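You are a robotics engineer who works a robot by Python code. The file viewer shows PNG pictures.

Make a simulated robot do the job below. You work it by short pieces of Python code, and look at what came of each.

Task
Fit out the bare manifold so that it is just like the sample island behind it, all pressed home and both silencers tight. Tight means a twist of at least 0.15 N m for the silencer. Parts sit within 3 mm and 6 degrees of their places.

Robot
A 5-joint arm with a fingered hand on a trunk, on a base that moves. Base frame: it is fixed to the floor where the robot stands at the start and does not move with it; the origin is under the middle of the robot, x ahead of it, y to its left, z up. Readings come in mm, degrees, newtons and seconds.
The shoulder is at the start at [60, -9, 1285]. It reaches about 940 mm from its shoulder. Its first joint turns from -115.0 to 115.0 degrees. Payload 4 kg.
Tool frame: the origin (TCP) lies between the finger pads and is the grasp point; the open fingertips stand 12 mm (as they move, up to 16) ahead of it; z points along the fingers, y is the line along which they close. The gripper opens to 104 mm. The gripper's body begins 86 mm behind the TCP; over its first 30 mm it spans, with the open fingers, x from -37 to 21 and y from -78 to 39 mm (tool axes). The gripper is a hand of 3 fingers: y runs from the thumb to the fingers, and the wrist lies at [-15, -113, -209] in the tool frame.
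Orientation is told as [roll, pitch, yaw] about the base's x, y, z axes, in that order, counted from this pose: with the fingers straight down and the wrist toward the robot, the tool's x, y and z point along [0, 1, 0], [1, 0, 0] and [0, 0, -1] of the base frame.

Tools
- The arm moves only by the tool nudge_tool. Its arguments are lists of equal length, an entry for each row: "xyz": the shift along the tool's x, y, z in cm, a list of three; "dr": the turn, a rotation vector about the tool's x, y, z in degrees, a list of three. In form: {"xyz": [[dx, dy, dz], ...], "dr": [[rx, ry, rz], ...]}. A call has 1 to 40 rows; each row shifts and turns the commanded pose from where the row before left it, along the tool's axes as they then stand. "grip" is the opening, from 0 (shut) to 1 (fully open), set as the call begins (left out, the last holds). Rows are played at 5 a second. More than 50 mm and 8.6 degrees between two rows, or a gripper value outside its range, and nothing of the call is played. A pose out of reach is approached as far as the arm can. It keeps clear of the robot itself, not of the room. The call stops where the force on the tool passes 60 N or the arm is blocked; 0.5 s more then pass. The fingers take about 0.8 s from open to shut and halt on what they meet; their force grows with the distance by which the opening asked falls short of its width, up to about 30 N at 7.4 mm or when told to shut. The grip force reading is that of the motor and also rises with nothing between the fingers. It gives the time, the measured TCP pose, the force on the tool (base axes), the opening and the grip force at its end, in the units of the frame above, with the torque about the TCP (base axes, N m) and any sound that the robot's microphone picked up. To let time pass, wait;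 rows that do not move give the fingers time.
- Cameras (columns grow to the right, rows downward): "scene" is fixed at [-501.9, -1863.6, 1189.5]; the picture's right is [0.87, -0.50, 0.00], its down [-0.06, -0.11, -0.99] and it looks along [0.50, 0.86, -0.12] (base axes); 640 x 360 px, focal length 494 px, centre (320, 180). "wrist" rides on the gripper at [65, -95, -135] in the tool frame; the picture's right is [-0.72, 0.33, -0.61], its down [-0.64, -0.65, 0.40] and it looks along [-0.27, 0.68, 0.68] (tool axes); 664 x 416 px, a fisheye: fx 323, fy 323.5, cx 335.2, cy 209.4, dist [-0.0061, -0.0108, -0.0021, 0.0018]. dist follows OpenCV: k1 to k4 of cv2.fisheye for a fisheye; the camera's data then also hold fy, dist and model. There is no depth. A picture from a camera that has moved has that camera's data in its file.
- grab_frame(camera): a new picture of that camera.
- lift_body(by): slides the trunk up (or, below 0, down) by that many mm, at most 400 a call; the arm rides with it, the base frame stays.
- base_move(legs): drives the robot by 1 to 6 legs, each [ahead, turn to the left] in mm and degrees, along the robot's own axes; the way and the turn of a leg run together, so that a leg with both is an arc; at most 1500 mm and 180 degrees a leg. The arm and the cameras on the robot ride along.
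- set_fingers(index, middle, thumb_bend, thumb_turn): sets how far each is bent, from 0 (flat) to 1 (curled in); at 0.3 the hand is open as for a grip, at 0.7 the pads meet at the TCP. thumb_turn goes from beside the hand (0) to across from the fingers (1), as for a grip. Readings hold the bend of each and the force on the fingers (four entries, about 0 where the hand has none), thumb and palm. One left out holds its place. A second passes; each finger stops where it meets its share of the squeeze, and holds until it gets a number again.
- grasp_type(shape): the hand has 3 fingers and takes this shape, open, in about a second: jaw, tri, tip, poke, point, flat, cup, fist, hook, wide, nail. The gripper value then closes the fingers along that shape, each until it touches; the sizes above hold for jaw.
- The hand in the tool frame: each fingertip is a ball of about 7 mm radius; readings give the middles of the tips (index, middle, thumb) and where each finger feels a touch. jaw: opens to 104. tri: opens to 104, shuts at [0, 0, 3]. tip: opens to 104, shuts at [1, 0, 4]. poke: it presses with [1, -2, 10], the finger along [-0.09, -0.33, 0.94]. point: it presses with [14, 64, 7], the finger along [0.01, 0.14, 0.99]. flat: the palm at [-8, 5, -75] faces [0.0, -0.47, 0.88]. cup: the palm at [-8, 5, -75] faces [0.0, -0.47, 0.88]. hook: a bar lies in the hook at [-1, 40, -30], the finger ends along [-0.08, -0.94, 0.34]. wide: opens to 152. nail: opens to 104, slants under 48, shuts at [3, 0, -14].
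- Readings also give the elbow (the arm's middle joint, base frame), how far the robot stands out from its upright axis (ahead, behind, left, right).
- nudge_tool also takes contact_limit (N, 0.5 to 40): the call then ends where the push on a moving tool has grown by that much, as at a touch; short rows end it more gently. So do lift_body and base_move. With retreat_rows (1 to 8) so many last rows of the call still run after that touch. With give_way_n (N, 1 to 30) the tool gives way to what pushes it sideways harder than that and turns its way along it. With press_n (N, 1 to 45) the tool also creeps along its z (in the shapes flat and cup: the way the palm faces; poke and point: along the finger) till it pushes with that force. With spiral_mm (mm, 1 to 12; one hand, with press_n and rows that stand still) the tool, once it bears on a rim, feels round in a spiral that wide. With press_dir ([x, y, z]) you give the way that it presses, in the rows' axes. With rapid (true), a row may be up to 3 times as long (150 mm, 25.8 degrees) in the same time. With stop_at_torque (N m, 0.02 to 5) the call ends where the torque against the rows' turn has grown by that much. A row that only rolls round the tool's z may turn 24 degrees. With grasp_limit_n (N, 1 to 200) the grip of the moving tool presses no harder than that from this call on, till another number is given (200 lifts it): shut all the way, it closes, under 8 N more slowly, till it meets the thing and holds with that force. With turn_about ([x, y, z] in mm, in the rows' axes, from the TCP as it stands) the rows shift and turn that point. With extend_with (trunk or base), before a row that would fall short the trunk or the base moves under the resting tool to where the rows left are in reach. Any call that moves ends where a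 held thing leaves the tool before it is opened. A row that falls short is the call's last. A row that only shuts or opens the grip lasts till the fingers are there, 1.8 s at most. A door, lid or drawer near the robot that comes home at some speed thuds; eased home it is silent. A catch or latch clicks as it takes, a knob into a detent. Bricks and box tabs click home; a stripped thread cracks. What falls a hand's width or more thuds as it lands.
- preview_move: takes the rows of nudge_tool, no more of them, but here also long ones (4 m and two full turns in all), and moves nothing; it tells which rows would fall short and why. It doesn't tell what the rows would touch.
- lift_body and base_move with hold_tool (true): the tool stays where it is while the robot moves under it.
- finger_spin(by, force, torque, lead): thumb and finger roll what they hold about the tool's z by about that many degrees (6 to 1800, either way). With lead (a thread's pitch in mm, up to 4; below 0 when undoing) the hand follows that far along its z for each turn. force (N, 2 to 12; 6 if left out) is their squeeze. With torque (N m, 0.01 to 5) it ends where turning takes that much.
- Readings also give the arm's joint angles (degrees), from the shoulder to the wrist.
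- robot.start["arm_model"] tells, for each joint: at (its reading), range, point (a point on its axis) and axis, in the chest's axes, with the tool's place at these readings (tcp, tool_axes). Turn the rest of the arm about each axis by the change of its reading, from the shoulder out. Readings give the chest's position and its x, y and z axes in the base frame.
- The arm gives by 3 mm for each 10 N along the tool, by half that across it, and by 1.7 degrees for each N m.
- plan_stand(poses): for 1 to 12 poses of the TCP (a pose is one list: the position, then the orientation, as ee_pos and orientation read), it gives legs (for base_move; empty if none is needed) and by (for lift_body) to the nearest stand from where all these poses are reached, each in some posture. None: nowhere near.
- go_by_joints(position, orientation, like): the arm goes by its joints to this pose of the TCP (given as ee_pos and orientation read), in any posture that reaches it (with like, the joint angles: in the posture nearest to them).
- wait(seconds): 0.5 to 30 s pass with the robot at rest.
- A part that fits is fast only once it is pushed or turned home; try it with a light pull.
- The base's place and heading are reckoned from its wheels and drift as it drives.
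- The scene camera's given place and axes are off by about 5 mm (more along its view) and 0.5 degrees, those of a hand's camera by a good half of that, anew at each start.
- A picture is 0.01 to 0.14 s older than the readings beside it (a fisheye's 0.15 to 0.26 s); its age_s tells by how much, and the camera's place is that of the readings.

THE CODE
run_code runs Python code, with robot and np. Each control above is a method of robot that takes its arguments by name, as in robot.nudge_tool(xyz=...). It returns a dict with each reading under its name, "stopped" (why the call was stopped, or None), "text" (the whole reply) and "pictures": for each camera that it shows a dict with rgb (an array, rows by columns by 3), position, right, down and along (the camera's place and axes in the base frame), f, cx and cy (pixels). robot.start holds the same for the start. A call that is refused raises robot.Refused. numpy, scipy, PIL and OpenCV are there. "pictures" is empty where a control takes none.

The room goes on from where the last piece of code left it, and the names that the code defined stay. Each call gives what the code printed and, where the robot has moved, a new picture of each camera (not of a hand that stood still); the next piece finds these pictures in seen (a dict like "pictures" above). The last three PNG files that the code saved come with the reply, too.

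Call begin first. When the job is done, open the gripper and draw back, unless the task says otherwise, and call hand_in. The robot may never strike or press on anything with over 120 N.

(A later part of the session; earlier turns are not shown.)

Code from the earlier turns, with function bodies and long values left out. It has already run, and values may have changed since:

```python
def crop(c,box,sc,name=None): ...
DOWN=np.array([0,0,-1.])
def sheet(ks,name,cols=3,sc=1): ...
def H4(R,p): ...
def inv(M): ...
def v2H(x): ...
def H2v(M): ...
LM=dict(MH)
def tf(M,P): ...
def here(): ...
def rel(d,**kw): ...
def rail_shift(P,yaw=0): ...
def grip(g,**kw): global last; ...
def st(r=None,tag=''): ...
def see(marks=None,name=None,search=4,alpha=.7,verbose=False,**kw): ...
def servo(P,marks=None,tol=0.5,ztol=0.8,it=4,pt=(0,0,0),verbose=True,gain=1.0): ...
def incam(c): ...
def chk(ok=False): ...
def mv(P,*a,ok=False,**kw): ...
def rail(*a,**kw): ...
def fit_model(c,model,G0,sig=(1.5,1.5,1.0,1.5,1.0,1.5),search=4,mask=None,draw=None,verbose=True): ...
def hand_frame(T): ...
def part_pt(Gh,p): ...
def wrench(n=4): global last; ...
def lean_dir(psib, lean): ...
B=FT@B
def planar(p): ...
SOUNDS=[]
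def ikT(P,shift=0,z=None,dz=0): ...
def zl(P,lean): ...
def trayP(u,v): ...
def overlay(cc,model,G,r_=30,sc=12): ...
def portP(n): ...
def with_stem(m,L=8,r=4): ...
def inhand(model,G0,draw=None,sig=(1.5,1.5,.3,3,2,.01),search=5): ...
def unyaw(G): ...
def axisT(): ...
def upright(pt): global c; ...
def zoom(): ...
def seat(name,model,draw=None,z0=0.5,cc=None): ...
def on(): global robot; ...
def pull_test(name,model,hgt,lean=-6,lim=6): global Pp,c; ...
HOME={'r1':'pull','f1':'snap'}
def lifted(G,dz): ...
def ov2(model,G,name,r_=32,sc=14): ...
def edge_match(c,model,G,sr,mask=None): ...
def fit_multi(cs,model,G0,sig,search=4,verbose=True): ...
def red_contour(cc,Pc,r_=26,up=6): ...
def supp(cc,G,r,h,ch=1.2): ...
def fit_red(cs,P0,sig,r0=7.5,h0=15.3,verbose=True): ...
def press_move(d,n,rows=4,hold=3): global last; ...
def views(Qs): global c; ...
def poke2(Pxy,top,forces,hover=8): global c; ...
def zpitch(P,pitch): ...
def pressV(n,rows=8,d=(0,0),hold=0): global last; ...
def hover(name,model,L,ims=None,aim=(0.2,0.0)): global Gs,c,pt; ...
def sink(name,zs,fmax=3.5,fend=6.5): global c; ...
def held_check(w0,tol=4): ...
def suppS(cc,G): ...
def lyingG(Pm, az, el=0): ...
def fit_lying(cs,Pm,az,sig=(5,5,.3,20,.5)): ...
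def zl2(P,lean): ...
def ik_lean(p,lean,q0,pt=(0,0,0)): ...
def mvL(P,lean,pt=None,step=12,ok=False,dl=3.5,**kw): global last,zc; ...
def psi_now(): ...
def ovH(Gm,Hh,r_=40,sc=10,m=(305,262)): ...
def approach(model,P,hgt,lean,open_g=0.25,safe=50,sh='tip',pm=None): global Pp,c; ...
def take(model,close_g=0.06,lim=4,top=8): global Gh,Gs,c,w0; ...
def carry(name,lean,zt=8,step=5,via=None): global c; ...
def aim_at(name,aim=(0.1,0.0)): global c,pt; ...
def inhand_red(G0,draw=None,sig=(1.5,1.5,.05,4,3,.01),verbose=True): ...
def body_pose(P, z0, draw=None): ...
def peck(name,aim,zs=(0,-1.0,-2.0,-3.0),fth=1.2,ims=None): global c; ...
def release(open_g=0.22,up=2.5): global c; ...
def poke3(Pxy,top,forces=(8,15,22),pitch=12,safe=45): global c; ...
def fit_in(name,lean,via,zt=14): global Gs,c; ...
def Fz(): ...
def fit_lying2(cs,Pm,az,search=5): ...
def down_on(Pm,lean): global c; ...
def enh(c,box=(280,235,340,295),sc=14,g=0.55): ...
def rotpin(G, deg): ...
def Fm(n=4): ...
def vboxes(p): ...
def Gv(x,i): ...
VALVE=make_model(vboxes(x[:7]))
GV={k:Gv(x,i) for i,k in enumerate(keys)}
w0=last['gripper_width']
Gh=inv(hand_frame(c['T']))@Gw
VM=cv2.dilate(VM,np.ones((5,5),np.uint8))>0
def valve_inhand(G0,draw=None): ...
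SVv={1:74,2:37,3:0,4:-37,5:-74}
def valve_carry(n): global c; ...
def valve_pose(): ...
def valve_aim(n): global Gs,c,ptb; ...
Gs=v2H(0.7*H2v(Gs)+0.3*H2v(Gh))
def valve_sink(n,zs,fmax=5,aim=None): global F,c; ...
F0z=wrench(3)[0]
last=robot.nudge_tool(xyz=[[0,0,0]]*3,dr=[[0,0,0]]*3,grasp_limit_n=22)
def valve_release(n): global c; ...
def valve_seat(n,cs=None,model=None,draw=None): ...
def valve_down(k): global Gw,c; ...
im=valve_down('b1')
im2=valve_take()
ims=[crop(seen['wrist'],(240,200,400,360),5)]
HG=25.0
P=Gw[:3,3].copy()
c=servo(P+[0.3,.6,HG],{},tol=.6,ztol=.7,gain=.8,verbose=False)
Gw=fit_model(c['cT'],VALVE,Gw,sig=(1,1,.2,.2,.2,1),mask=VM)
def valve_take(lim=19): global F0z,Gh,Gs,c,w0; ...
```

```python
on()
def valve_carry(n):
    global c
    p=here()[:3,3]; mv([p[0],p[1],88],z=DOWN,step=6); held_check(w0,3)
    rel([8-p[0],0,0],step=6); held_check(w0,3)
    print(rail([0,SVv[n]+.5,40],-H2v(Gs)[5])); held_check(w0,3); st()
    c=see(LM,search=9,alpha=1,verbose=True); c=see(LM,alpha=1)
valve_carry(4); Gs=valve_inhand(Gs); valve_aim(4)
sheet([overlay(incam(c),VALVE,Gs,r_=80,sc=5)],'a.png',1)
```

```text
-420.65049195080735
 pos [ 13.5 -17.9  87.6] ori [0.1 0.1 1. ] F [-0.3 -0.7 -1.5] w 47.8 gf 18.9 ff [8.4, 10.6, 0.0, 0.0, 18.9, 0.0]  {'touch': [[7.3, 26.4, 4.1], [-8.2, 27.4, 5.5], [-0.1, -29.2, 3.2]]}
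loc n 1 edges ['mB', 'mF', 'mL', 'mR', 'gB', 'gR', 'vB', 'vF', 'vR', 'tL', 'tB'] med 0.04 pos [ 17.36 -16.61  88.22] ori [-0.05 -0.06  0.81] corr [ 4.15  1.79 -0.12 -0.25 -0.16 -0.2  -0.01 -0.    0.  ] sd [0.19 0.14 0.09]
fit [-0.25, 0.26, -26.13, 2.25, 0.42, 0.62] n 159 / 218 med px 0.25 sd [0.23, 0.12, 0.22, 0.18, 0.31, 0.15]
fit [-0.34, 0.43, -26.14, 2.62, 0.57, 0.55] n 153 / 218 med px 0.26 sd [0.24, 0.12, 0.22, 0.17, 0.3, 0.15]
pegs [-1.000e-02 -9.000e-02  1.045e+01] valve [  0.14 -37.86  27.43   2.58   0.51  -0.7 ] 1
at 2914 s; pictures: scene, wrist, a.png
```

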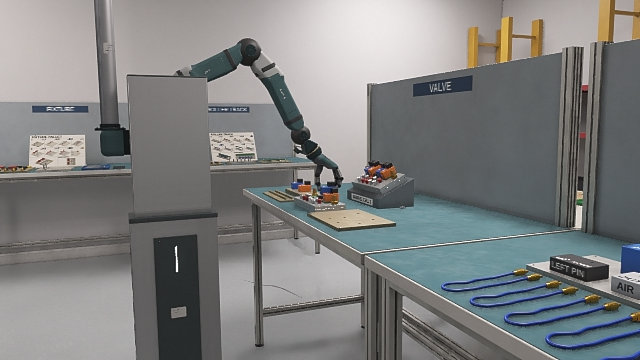

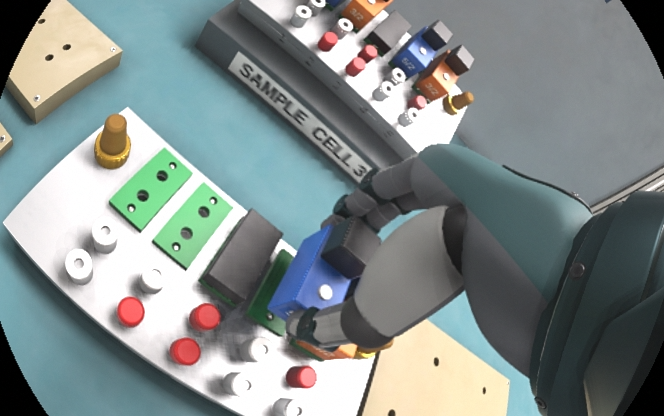

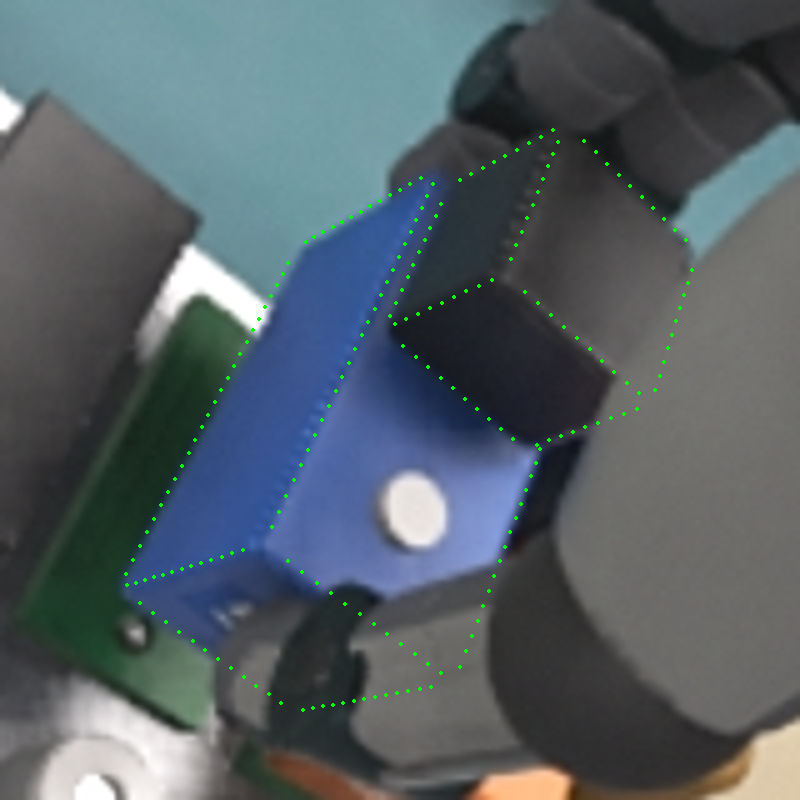

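```python
on()
Gs=v2H(0.65*H2v(Gs)+0.35*H2v(Gh)); ptb=part_pt(Gs,[0,0,-17])
F0z=wrench(3)[0]; F=np.zeros(3)
print(valve_sink(4,[8,6.3,5,3.5,2,0.5,-1,-2.5,-4.5,-6],fmax=4,aim=(0.1,0.25)))
overlay(incam(c),VALVE,Gs,r_=70,sc=6).save('a.png')
```

```text
[0.2  1.18 7.99] [-0.2 -0.3  0.1] 48.0 18.6
[-0.39 -0.91  5.79] [ 0.1  0.2 -0. ] 48.0 19.0
[0.06 0.03 5.25] [ 0.3 -0.   0.2] 47.7 18.8
[-0.53  0.44  3.95] [ 0.  -0.2  0.1] 47.7 19.4
[-0.14  0.43  1.79] [ 0.1 -0.1  0.5] 47.7 19.0
[-0.08 -0.03  0.12] [ 0.4 -0.   0.3] 47.7 18.9
[ 0.47  1.02 -0.49] [ 0.3 -0.1  0.1] 47.7 18.8
[-0.06  0.94 -2.45] [ 0.1 -0.2  1.4] 47.6 18.9
[-0.03  0.99 -2.95] [ 1.  -0.5  3.4] 47.6 19.3
[ 0.48  0.91 -5.83] [-0.2 -0.9  5.5] 46.8 18.6
force
at 2936 s; pictures: scene, wrist, a.png
```

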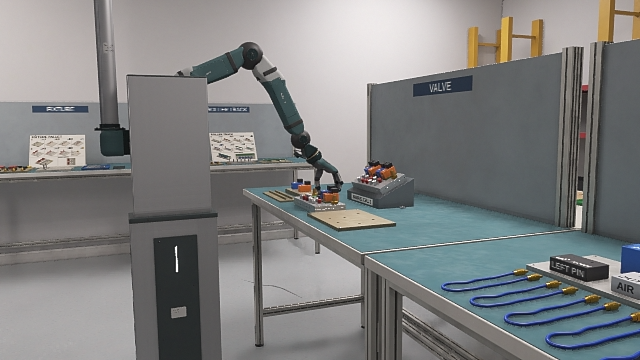

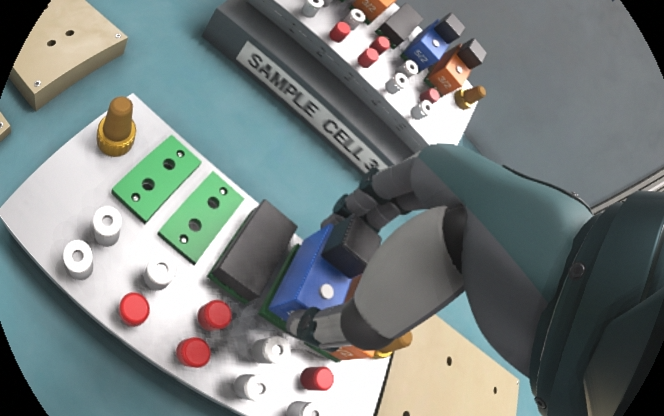

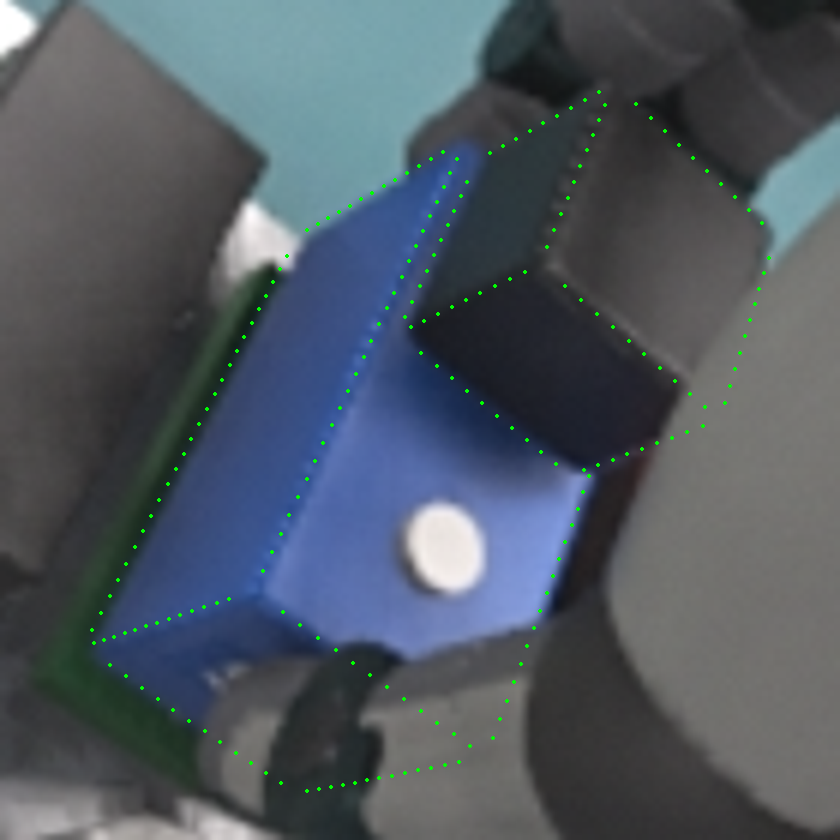

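```python
on()
last=robot.nudge_tool(xyz=[[0,0,0]]*3,dr=[[0,0,0]]*3,grasp_limit_n=22); c=see(LM)
r=valve_sink(4,[-7.3,-8.6,-9.6,-10.3,-11.2,-12],fmax=16,aim=(0.3,0.6)); print(r); st()
overlay(incam(c),VALVE,Gs,r_=70,sc=6).save('a.png')
```

```text
[ 0.67  0.82 -5.94] [-1.   0.1  5.7] 46.3 21.8
[ 0.63  0.77 -7.45] [-0.4 -0.1  9.1] 46.3 21.4
[ 0.35  0.32 -8.04] [ 1.3 -0.2 11. ] 46.3 21.6
   HEARD (2945.6, 'nudge_tool', 'snap')
[  1.18  -0.03 -11.46] [-0.1  0.5 10. ] 46.4 21.7
sound
 pos [  1.6 -37.9  31.5] ori [-0.  -0.1 -1.2] F [-1.   1.4  9.1] w 46.4 gf 21.7 ff [9.5, 12.3, 0.0, 0.0, 22.8, 0.0]  {'touch': [[9.5, 26.4, 3.8], [-8.0, 25.9, 3.9], [0.3, -30.0, 3.2]]}
at 2946 s; pictures: scene, wrist, a.png
```

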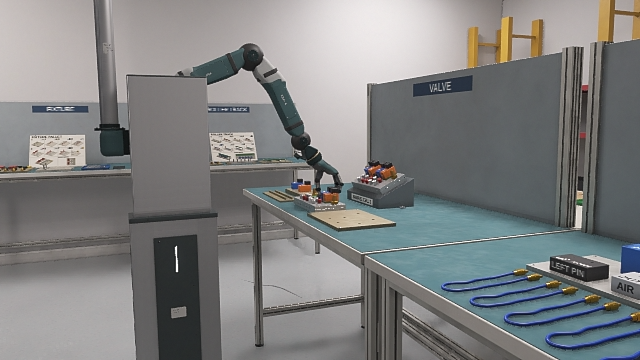

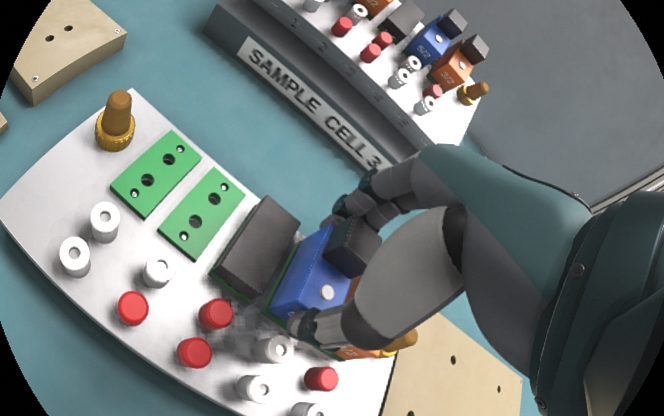

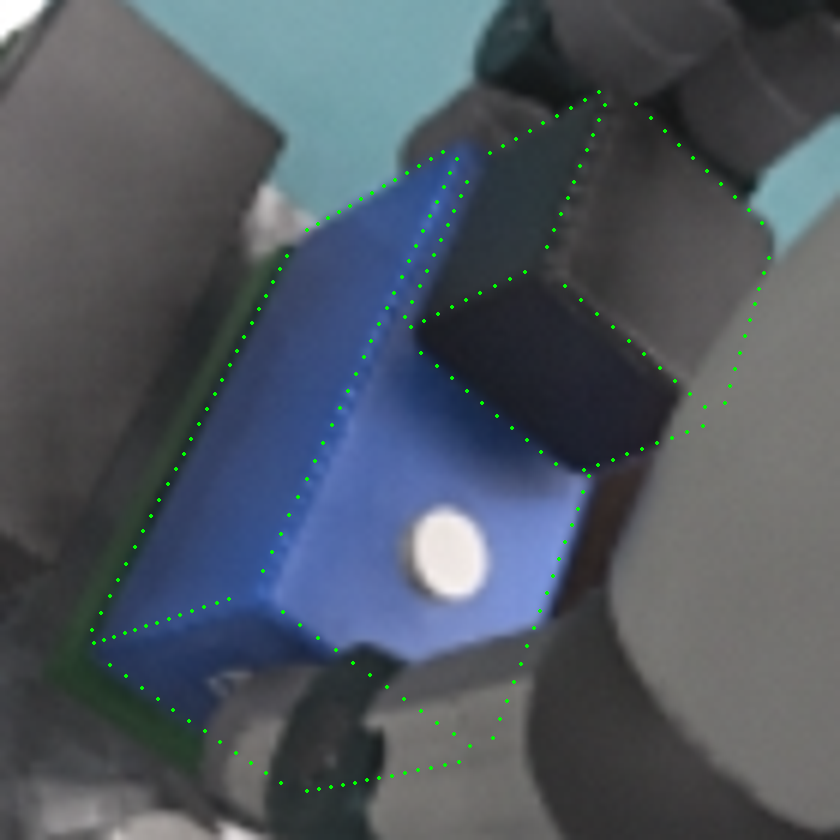

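```python
on()
def valve_release(n):
    global c
    for _ in range(3):
        rel([0,0,-1.0],step=.6,hold=4); F=B[:3,:3]@np.array(last['mean force'])-F0z; print('last push',F.round(1),here()[2,3].round(1),last['touch'][2])
        if F[2]>13.5: break
    for _ in range(5):
        if F[2]<2: break
        rel([0,0,min(2.0,max(.6,F[2]*.13))],step=.8,hold=3); F=B[:3,:3]@np.array(last['mean force'])-F0z
    print('eased',F.round(1)); grip(0.54); st(); rel([0,0,3.5],step=1.2,ok=True); grip(0.64); st(); rel([0,0,85-here()[2,3]],step=5,contact_limit=5); c=see(LM,alpha=1)
valve_release(4); HOME['v4']='snap'
CS=views([[-15,-45,88],[-30,-5,88]]); ims=[]; valve_seat(4,CS,draw=ims); valve_seat(5,CS,draw=ims); sheet(ims,'a.png',2)
```

```text
last push [ 1.6  0.8 10.2] 30.4 [0.2, -30.0, 3.3]
last push [ 1.3  0.2 10.8] 30.1 [0.3, -29.7, 2.8]
last push [ 0.  -0.1 14.1] 29.0 [0.0, -30.5, 3.5]
eased [0.6 0.1 4.5]
 pos [  1.2 -36.7  30.9] ori [ 0.1  0.1 -1.3] F [ 0.3 -0.8  0.3] w 57.9 gf 0.1 ff [0.1, 0.0, 0.1, 0.1, 0.1, 0.0]  
 pos [ -0.7 -37.1  32.6] ori [ 0.1  0.1 -1.3] F [-0.1 -0.3  0.1] w 66.4 gf 0.0 ff [0.1, 0.1, 0.0, 0.0, 0.1, 0.0]  
multi [0.18, -36.15, 4.95, 2.0, 0.6, -0.21] med px 0.36 sd [0.16, 0.11, 0.25, 0.17, 0.23, 0.15]
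multi [-0.0, -74.57, 5.92, -0.93, -0.07, -0.54] med px 0.41 sd [0.19, 0.18, 0.33, 0.26, 0.32, 0.21]
at 2965 s; pictures: scene, wrist, a.png
```

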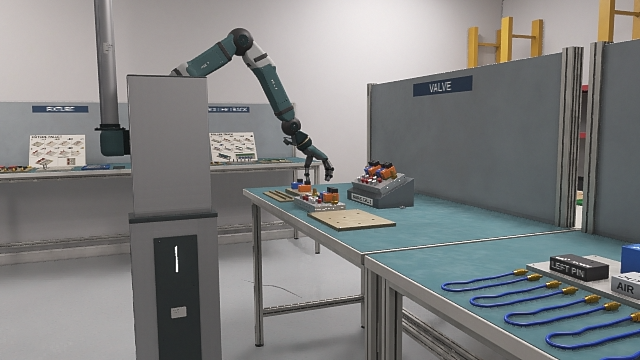

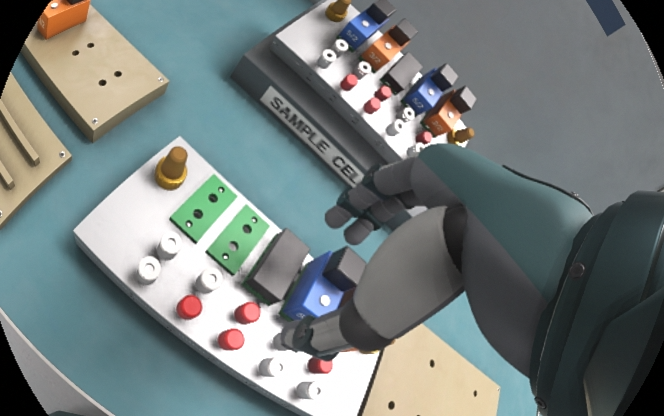

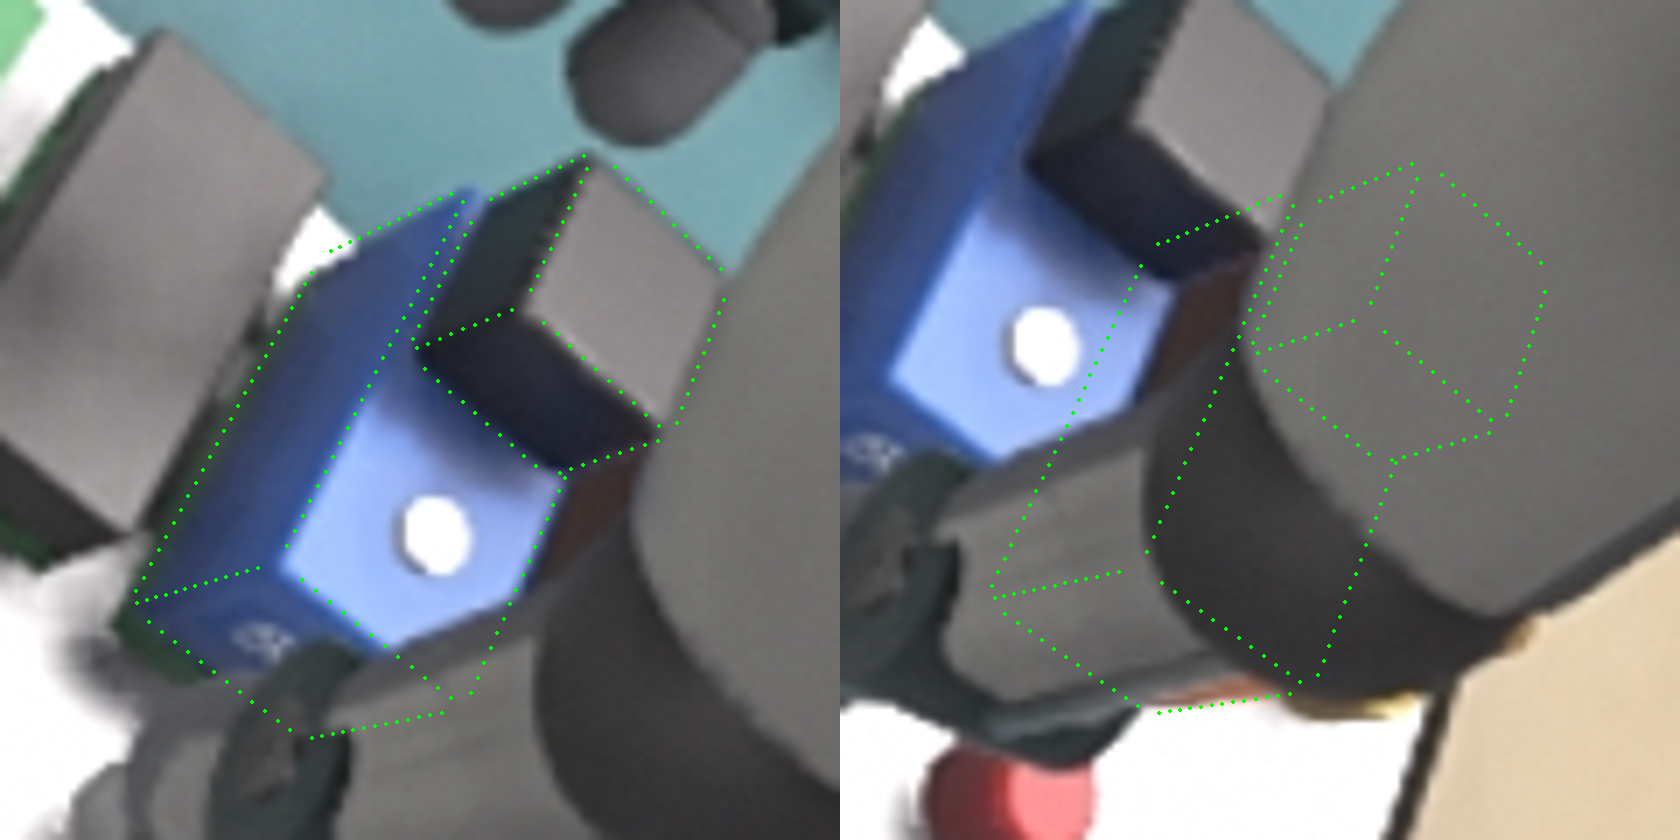

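```python
on()
im=valve_down('o2'); assert np.abs((c['T'][:3,3]-Gw[:3,3])-[.3,.6,HG]).max()<1.6
im2=valve_take(); sheet([im,im2],'a.png',2)
```

```text
loc n 0 edges ['mB', 'gB', 'gL', 'vB', 'vF', 'vR', 'vL'] med 0.03 pos [ 26.23 345.06  86.73] ori [-0.15  0.19  1.09] corr [-0.01 -0.03 -0.03  0.05 -0.01 -0.02 -0.    0.    0.  ] sd [0.26 0.39 0.19]
fit [32.32, 344.23, -10.49, 0.12, 0.02, 0.79] n 208 / 218 med px 0.19 sd [0.13, 0.09, 0.17, 0.13, 0.15, 0.14]
fit [32.52, 344.17, -10.68, 0.32, -0.05, 1.0] n 183 / 218 med px 0.29 sd [0.14, 0.09, 0.16, 0.13, 0.16, 0.13]
tcp-valve [-0.11  1.23 25.13] [ 1.1 -0.2 -0.1]
 pos [ 32.2 345.4  14.4] ori [-0.2  0.2  1.1] F [ 0.2 -0.1 -0.1] w 70.9 gf 0.2 ff [0.0, 0.0, 0.1, 0.0, 0.0, 0.1]  
 pos [ 32.1 345.3  14.2] ori [-0.2  0.3  1.1] F [ 0.   0.1 -0.2] w 49.4 gf 19.4 ff [8.6, 9.0, 0.1, 0.1, 17.4, 0.0]  {'touch': [[9.0, 26.1, 3.2], [-9.2, 26.6, 4.0], [-0.2, -29.0, 2.7]]}
[  0.1   -1.1  -24.93   0.52  -0.21  -0.13]
   [-0.1  0.2 -0.5] 48.2 19.1 [-0.1, -29.7, 3.2]
   [-0.5  0.2 -1. ] 47.7 19.3 [-0.7, -28.7, 3.1]
   [ 0.2 -0.  -1. ] 47.7 18.9 [-0.4, -29.5, 3.7]
   [ 0.1  0.3 -1.1] 47.7 18.8 [0.3, -28.6, 2.5]
   [-0.4  0.7 -1. ] 47.7 18.7 [0.1, -29.3, 3.0]
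   [-0.8  0.3 -1. ] 47.8 19.4 [0.0, -28.9, 2.7]
   [-0.   0.2 -0.9] 47.8 18.5 [-0.3, -28.6, 2.5]
   [-0.   0.5 -1.4] 47.8 18.7 [0.5, -29.3, 2.9]
fit [-0.14, -0.61, -25.19, 1.35, -0.13, -1.27] n 153 / 218 med px 0.3 sd [0.22, 0.12, 0.22, 0.19, 0.31, 0.15]
at 2992 s; pictures: scene, wrist, a.png
```

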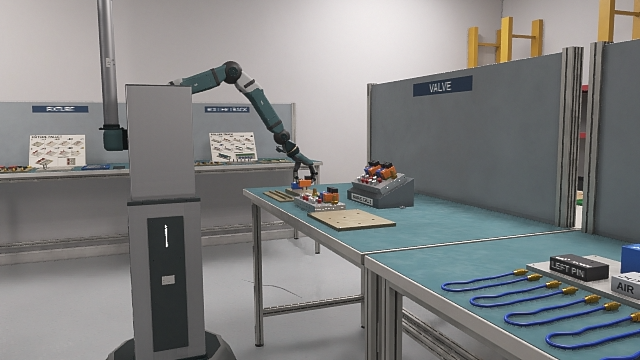

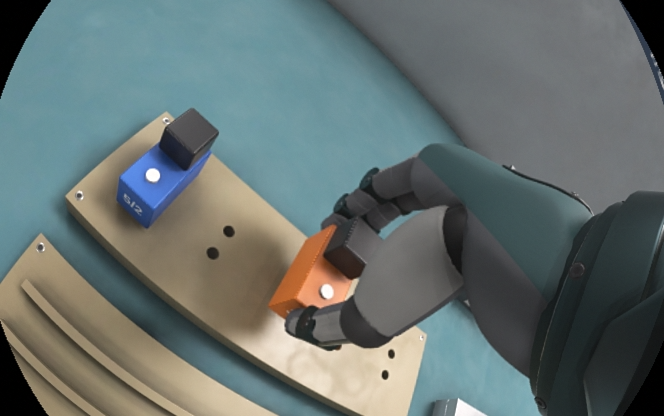

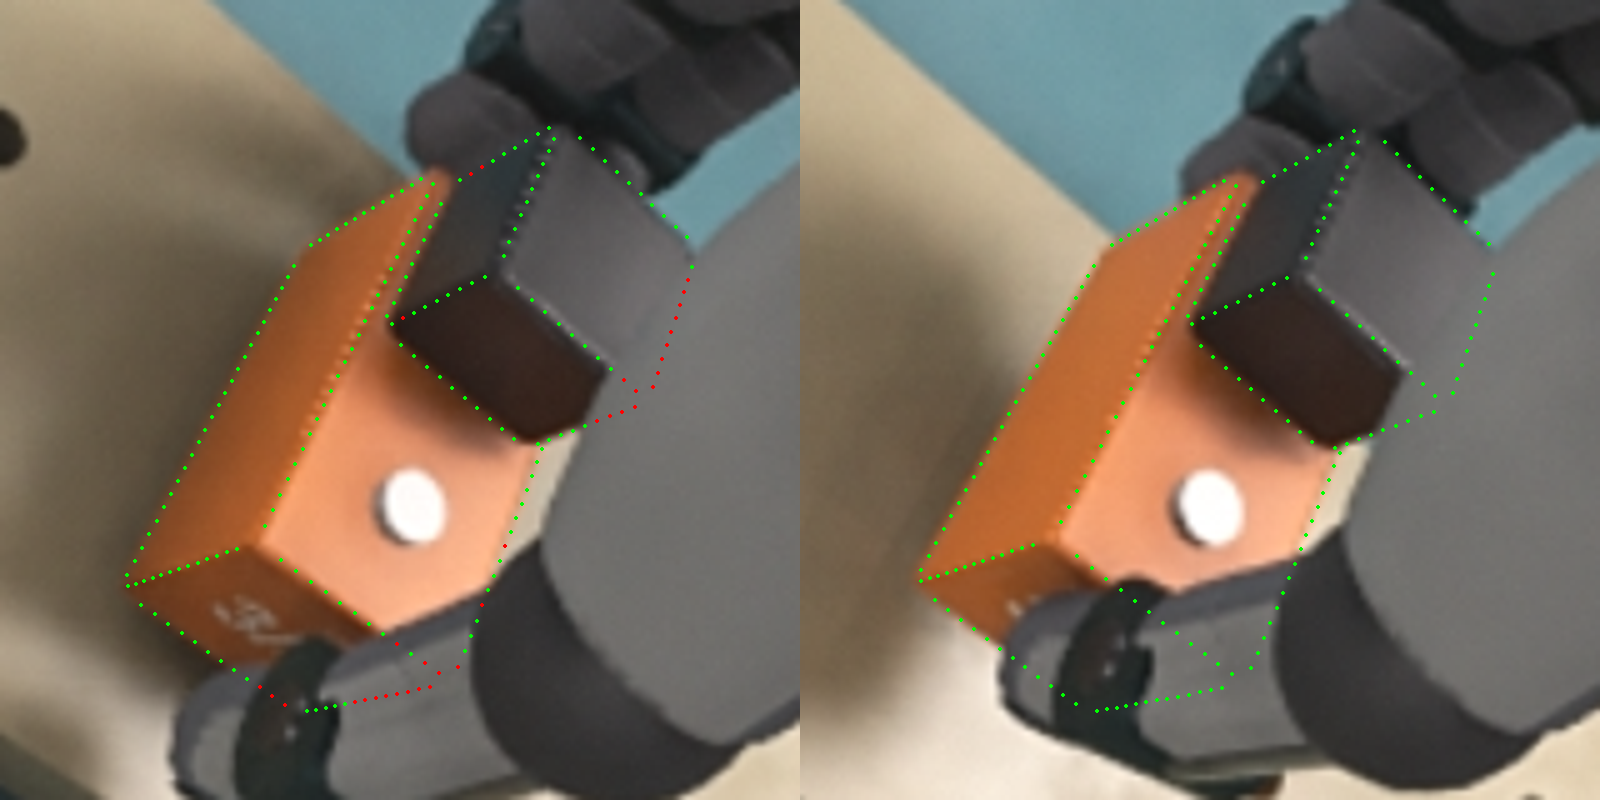

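```python
on()
valve_carry(2); Gs=valve_inhand(Gs); valve_aim(2); im=overlay(incam(c),VALVE,Gs,r_=70,sc=6)
d_=H2v(Gs)-H2v(Gh); assert np.abs(d_[:3]).max()<2 and np.abs(d_[3:]).max()<3.5,d_
v_=0.7*H2v(Gs)+0.3*H2v(Gh); v_[5]=H2v(Gs)[5]; Gs=v2H(v_); ptb=part_pt(Gs,[0,0,-17])
F0z=wrench(3)[0]; F=np.zeros(3)
print(valve_sink(2,[8,6.3,5,3.5,2,0.5,-1,-2.5,-4.5,-6],fmax=4,aim=(0.1,0.25)))
sheet([im,overlay(incam(c),VALVE,Gs,r_=70,sc=6)],'a.png',2)
```

```text
-311.83483664604535
 pos [18.2 34.  89.7] ori [0.  0.2 1.4] F [-0.1  0.1 -1.6] w 47.3 gf 19.0 ff [8.4, 10.8, 0.0, 0.0, 19.5, 0.0]  {'touch': [[8.8, 27.4, 4.0], [-9.4, 26.8, 4.4], [-1.1, -29.3, 2.4]]}
loc n 2 edges ['mB', 'mF', 'mL', 'gB', 'gR', 'vB', 'vF', 'vR', 'tB'] med 0.04 pos [18.82 39.92 89.7 ] ori [-0.33  0.15  1.31] corr [-0.24  5.49 -0.15 -0.23 -0.06 -0.11 -0.01 -0.01  0.  ] sd [0.16 0.1  0.21]
fit [0.33, -1.83, -25.31, 0.36, -0.31, 0.14] n 152 / 218 med px 0.32 sd [0.24, 0.12, 0.22, 0.18, 0.32, 0.15]
fit [0.06, -0.79, -25.31, 1.6, -0.21, -0.95] n 150 / 218 med px 0.29 sd [0.23, 0.12, 0.22, 0.17, 0.32, 0.15]
pegs [-0.03  0.03  9.84] valve [-4.000e-02  3.665e+01  2.684e+01  1.310e+00 -1.000e-02 -7.000e-01] 2
[0.62 0.92 8.21] [ 0.4 -0.1 -0.1] 47.1 18.4
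[-0.    1.15  5.94] [-0.1  0.1 -0.2] 47.1 18.7
[0.07 0.16 4.96] [ 0.4  0.3 -0. ] 47.1 19.1
[0.28 0.14 3.26] [ 0.2  0.5 -0.1] 47.1 19.3
[-0.36  0.39  2.01] [ 0.   0.4 -0.1] 47.2 19.0
[0.01 0.35 1.  ] [0.3 0.  0.1] 47.2 19.2
[-0.42  0.53 -1.66] [-0.3 -0.1  0.6] 47.2 19.0
[ 0.16  0.86 -2.8 ] [-0.3  0.1  1.5] 47.2 18.8
[ 0.29  0.54 -3.22] [0.2 0.3 3. ] 47.2 18.9
[ 0.08  0.6  -6.69] [ 1.8 -0.   2.6] 47.2 18.7
end
at 3030 s; pictures: scene, wrist, a.png
```

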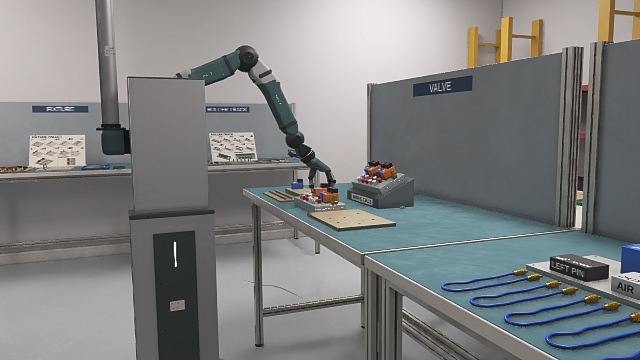

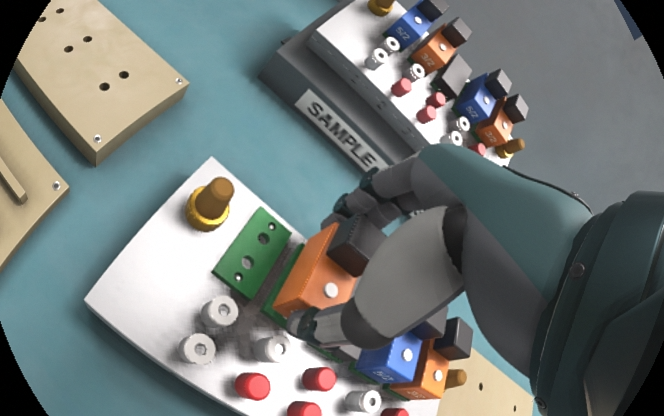

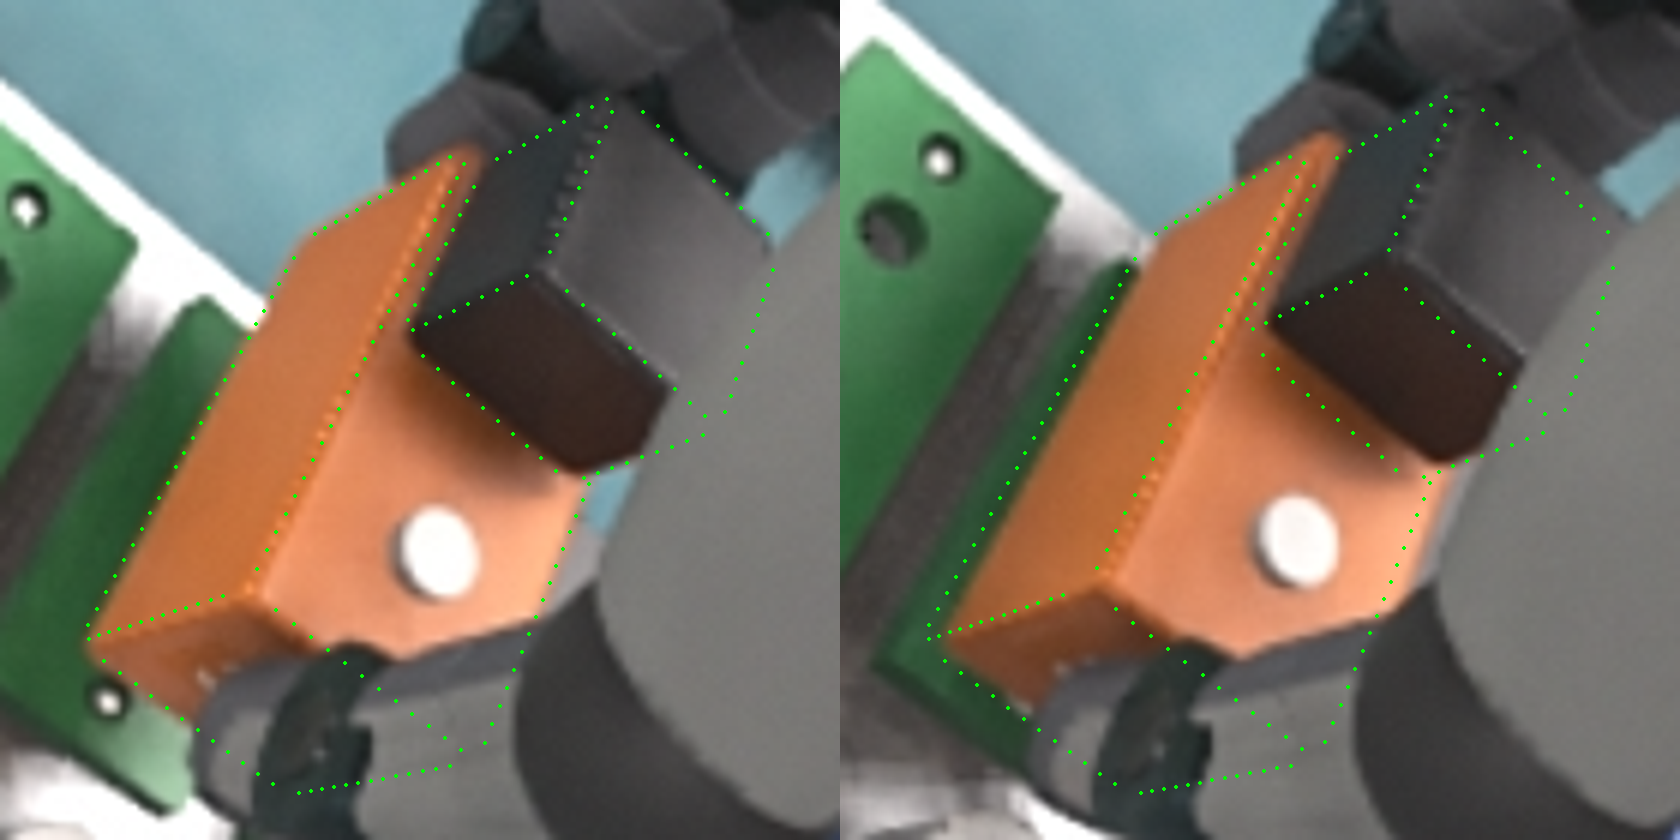

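```python
on()
rel([0,0,0.8],hold=3); grip(0.6); st(); c=see(LM,alpha=1); ims=[None]
Gw=fit_model(c['cT'],VALVE,H4(np.eye(3),[0,37,13]),sig=(.3,.3,3,2,2,1),mask=VM,draw=ims); print((c['T'][:3,3]-Gw[:3,3]).round(2))
c=servo(tf(Gw,[0.2,0.3,25.5]),LM,tol=.6,ztol=.6,gain=.8,verbose=False)
Gw=fit_model(c['cT'],VALVE,Gw,sig=(.3,.3,2,2,2,1),mask=VM,draw=ims); print((c['T'][:3,3]-Gw[:3,3]).round(2))
sheet(ims[1:],'a.png',2)
```

```text
pos [ 0.5 38.9 36.2] ori [-0.2  0.4  0.2] F [-0.2 -0.2 -0.4] w 63.6 gf 0.1 ff [0.0, 0.1, 0.1, 0.0, 0.0, 0.1]  
fit [-0.0, 37.04, 13.51, 0.1, 0.43, 0.29] n 143 / 218 med px 0.26 sd [0.21, 0.12, 0.27, 0.17, 0.3, 0.14]
[ 0.42  1.41 22.42]
fit [0.01, 36.98, 13.3, -0.03, 0.67, 0.22] n 146 / 218 med px 0.27 sd [0.21, 0.12, 0.28, 0.18, 0.31, 0.14]
[ 0.6   0.41 25.66]
at 3035 s; pictures: scene, wrist, a.png
```

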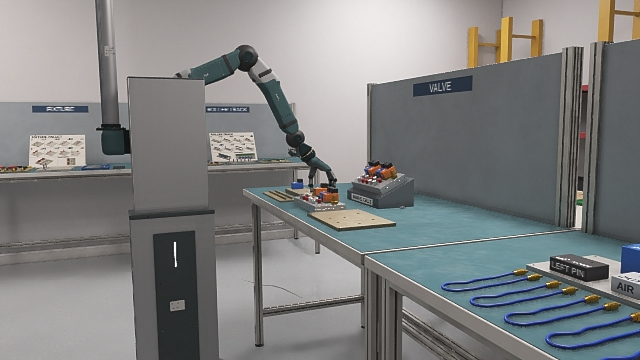

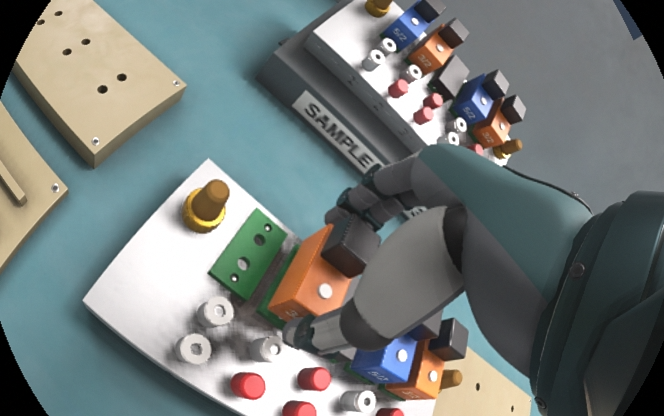

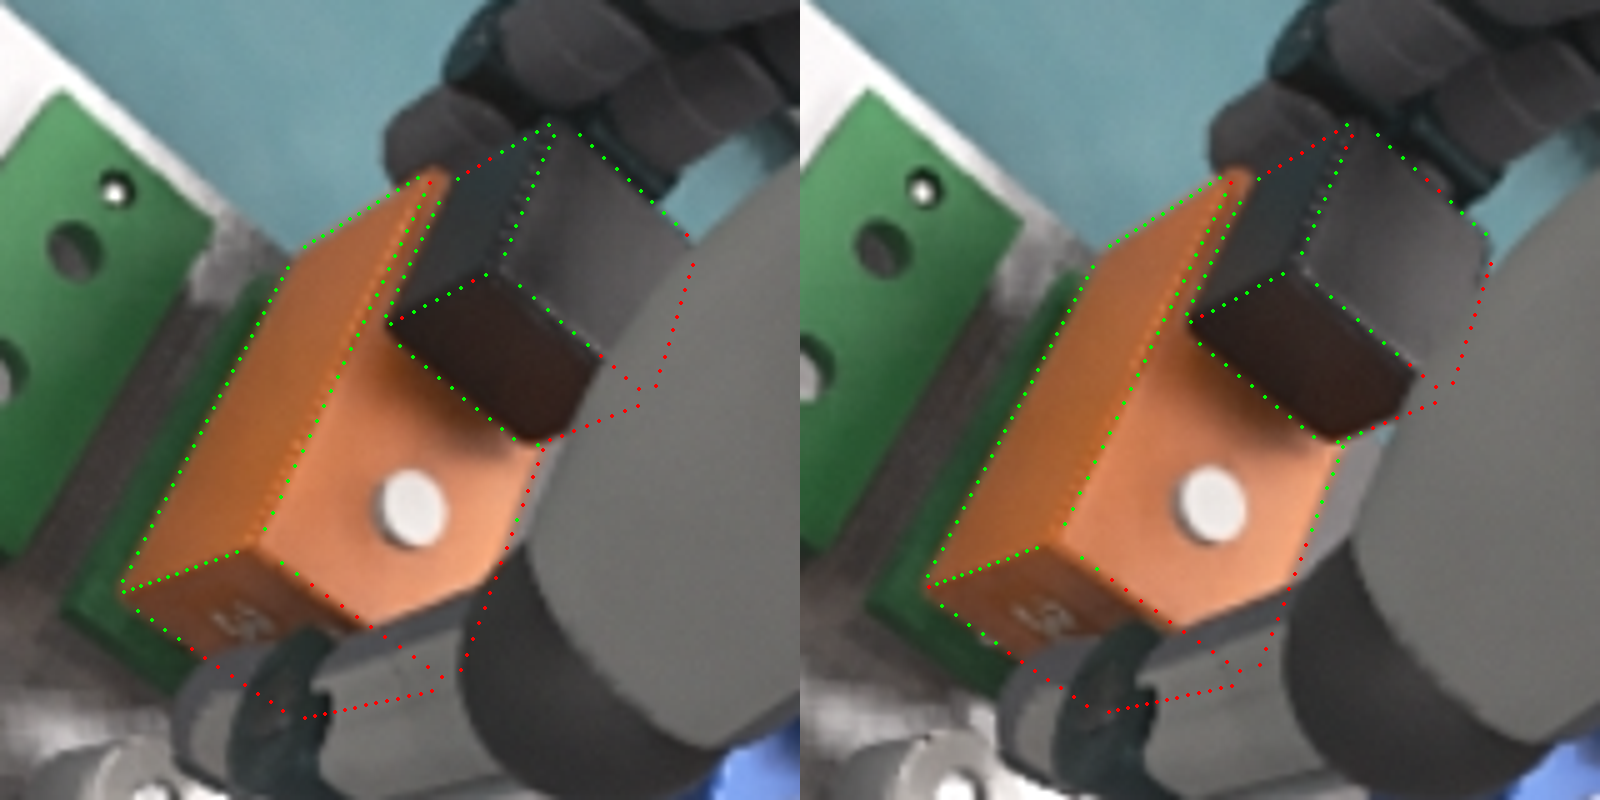

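```python
on()
F0z=wrench(3)[0]; grip(0.36,grasp_limit_n=22); st(); chk(); w0=last['gripper_width']; c=see(LM); Gs=inv(hand_frame(c['T']))@Gw; ptb=part_pt(Gs,[0,0,-17]); F=np.zeros(3)
r=valve_sink(2,[-5.3,-6.8,-8,-9,-9.8,-10.5,-11.3,-12],fmax=16,aim=(0.1,0.0)); print(r); st()
overlay(incam(c),VALVE,Gs,r_=70,sc=6).save('a.png')
```

```text
pos [ 0.4 37.3 40.1] ori [-0.2  0.4  0.2] F [-0.5  0.2  0. ] w 47.1 gf 21.9 ff [10.6, 11.3, 0.1, 0.1, 21.6, 0.0]  {'touch': [[8.8, 28.2, 3.2], [-9.0, 28.2, 3.9], [0.4, -27.6, 3.3]]}
[-0.17  0.2  -4.61] [-0.1 -0.   1.3] 47.1 22.1
[-0.14 -0.5  -7.5 ] [-0.3  0.4  3.2] 46.9 22.1
[-0.22 -0.77 -7.83] [-0.3  0.3  4.4] 46.9 21.4
[-0.18 -0.83 -8.15] [-0.2  0.2  4.6] 46.8 21.5
[-0.06 -0.89 -9.03] [-0.7  0.3  7.6] 46.8 21.6
[ -0.2   -0.72 -10.23] [ 0.  -0.2 10.7] 46.8 22.2
[ -0.06  -0.82 -10.43] [-1.   0.1 11.6] 46.8 22.0
[ -0.24  -0.55 -12.77] [-1.4 -0.4  9.5] 46.8 21.7
end
 pos [ 0.3 37.4 31.4] ori [-0.2  0.2  0.2] F [-1.5 -1.1  9.6] w 46.8 gf 21.7 ff [10.5, 10.9, 0.0, 0.0, 23.0, 0.0]  {'touch': [[9.3, 27.7, 4.0], [-8.9, 27.1, 3.7], [-0.1, -28.1, 2.6]]}
at 3055 s; pictures: scene, wrist, a.png
```

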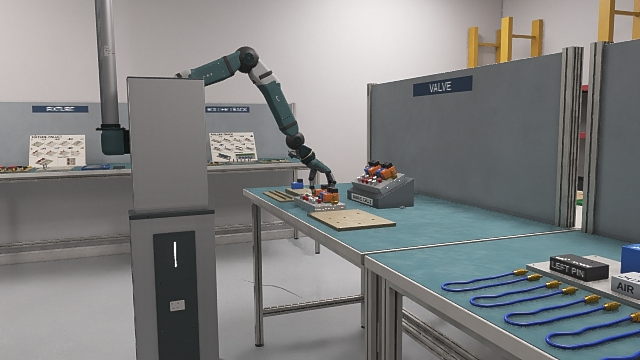

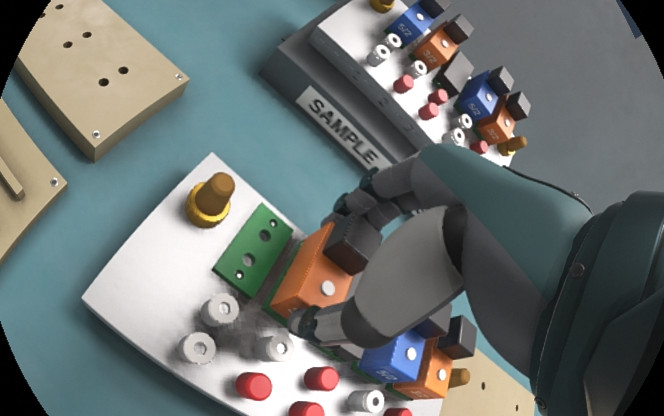

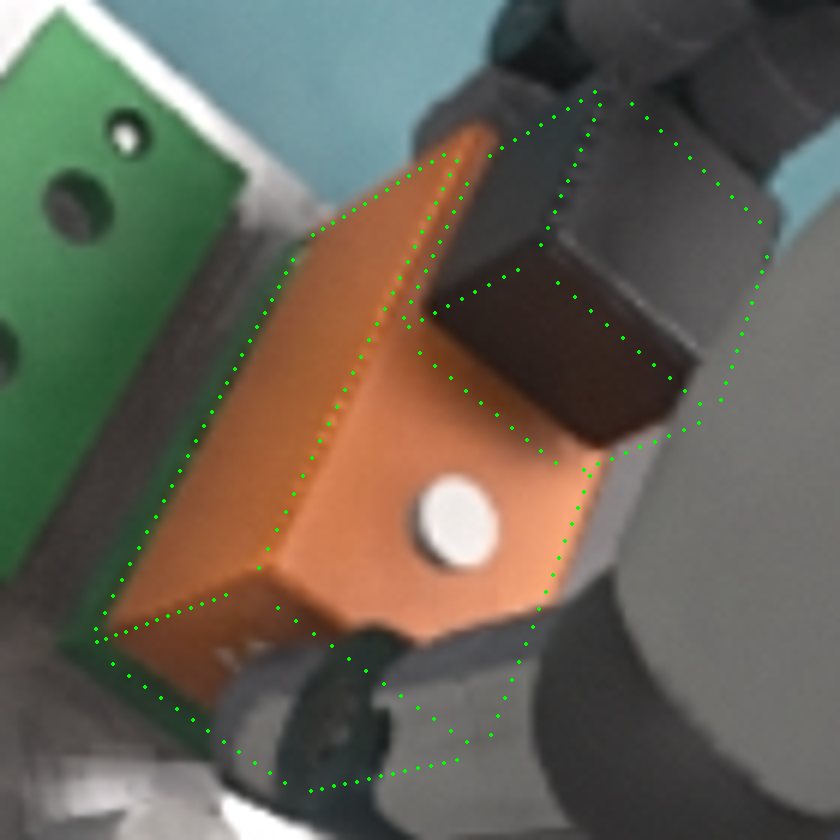

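```python
on()
def ease_open():
    global c
    rel([0,0,0],hold=3); F=B[:3,:3]@np.array(last['mean force'])-F0z
    for _ in range(5):
        if F[2]<2: break
        rel([0,0,min(2.0,max(.6,F[2]*.13))],step=.8,hold=3); F=B[:3,:3]@np.array(last['mean force'])-F0z
    print('eased',F.round(1)); grip(0.54); st(); rel([0,0,3.5],step=1.2,ok=True); grip(0.64); st(); rel([0,0,85-here()[2,3]],step=5,contact_limit=5); c=see(LM,alpha=1)
ease_open()
CS=views([[-15,10,90],[-30,-15,90]]); ims=[]; valve_seat(2,CS,draw=ims); valve_seat(4,CS[1:],draw=ims); sheet(ims,'a.png',2)
```

```text
eased [-0.5 -0.8  1.5]
 pos [ 0.6 37.8 31.6] ori [-0.1  0.2  0.2] F [-0.  -0.7  0.2] w 57.8 gf 0.1 ff [0.1, 0.1, 0.0, 0.1, 0.0, 0.1]  
 pos [-0.7 37.4 35.2] ori [-0.1  0.2  0.2] F [-0.4  0.  -0.2] w 66.6 gf 0.1 ff [0.1, 0.0, 0.0, 0.0, 0.0, 0.0]  
multi [0.38, 37.11, 7.11, -0.79, 1.5, 0.01] med px 0.24 sd [0.14, 0.06, 0.24, 0.13, 0.21, 0.11]
multi [0.38, -37.11, 5.36, 0.56, 0.13, -0.36] med px 0.27 sd [0.19, 0.16, 0.33, 0.27, 0.29, 0.22]
at 3069 s; pictures: scene, wrist, a.png
```

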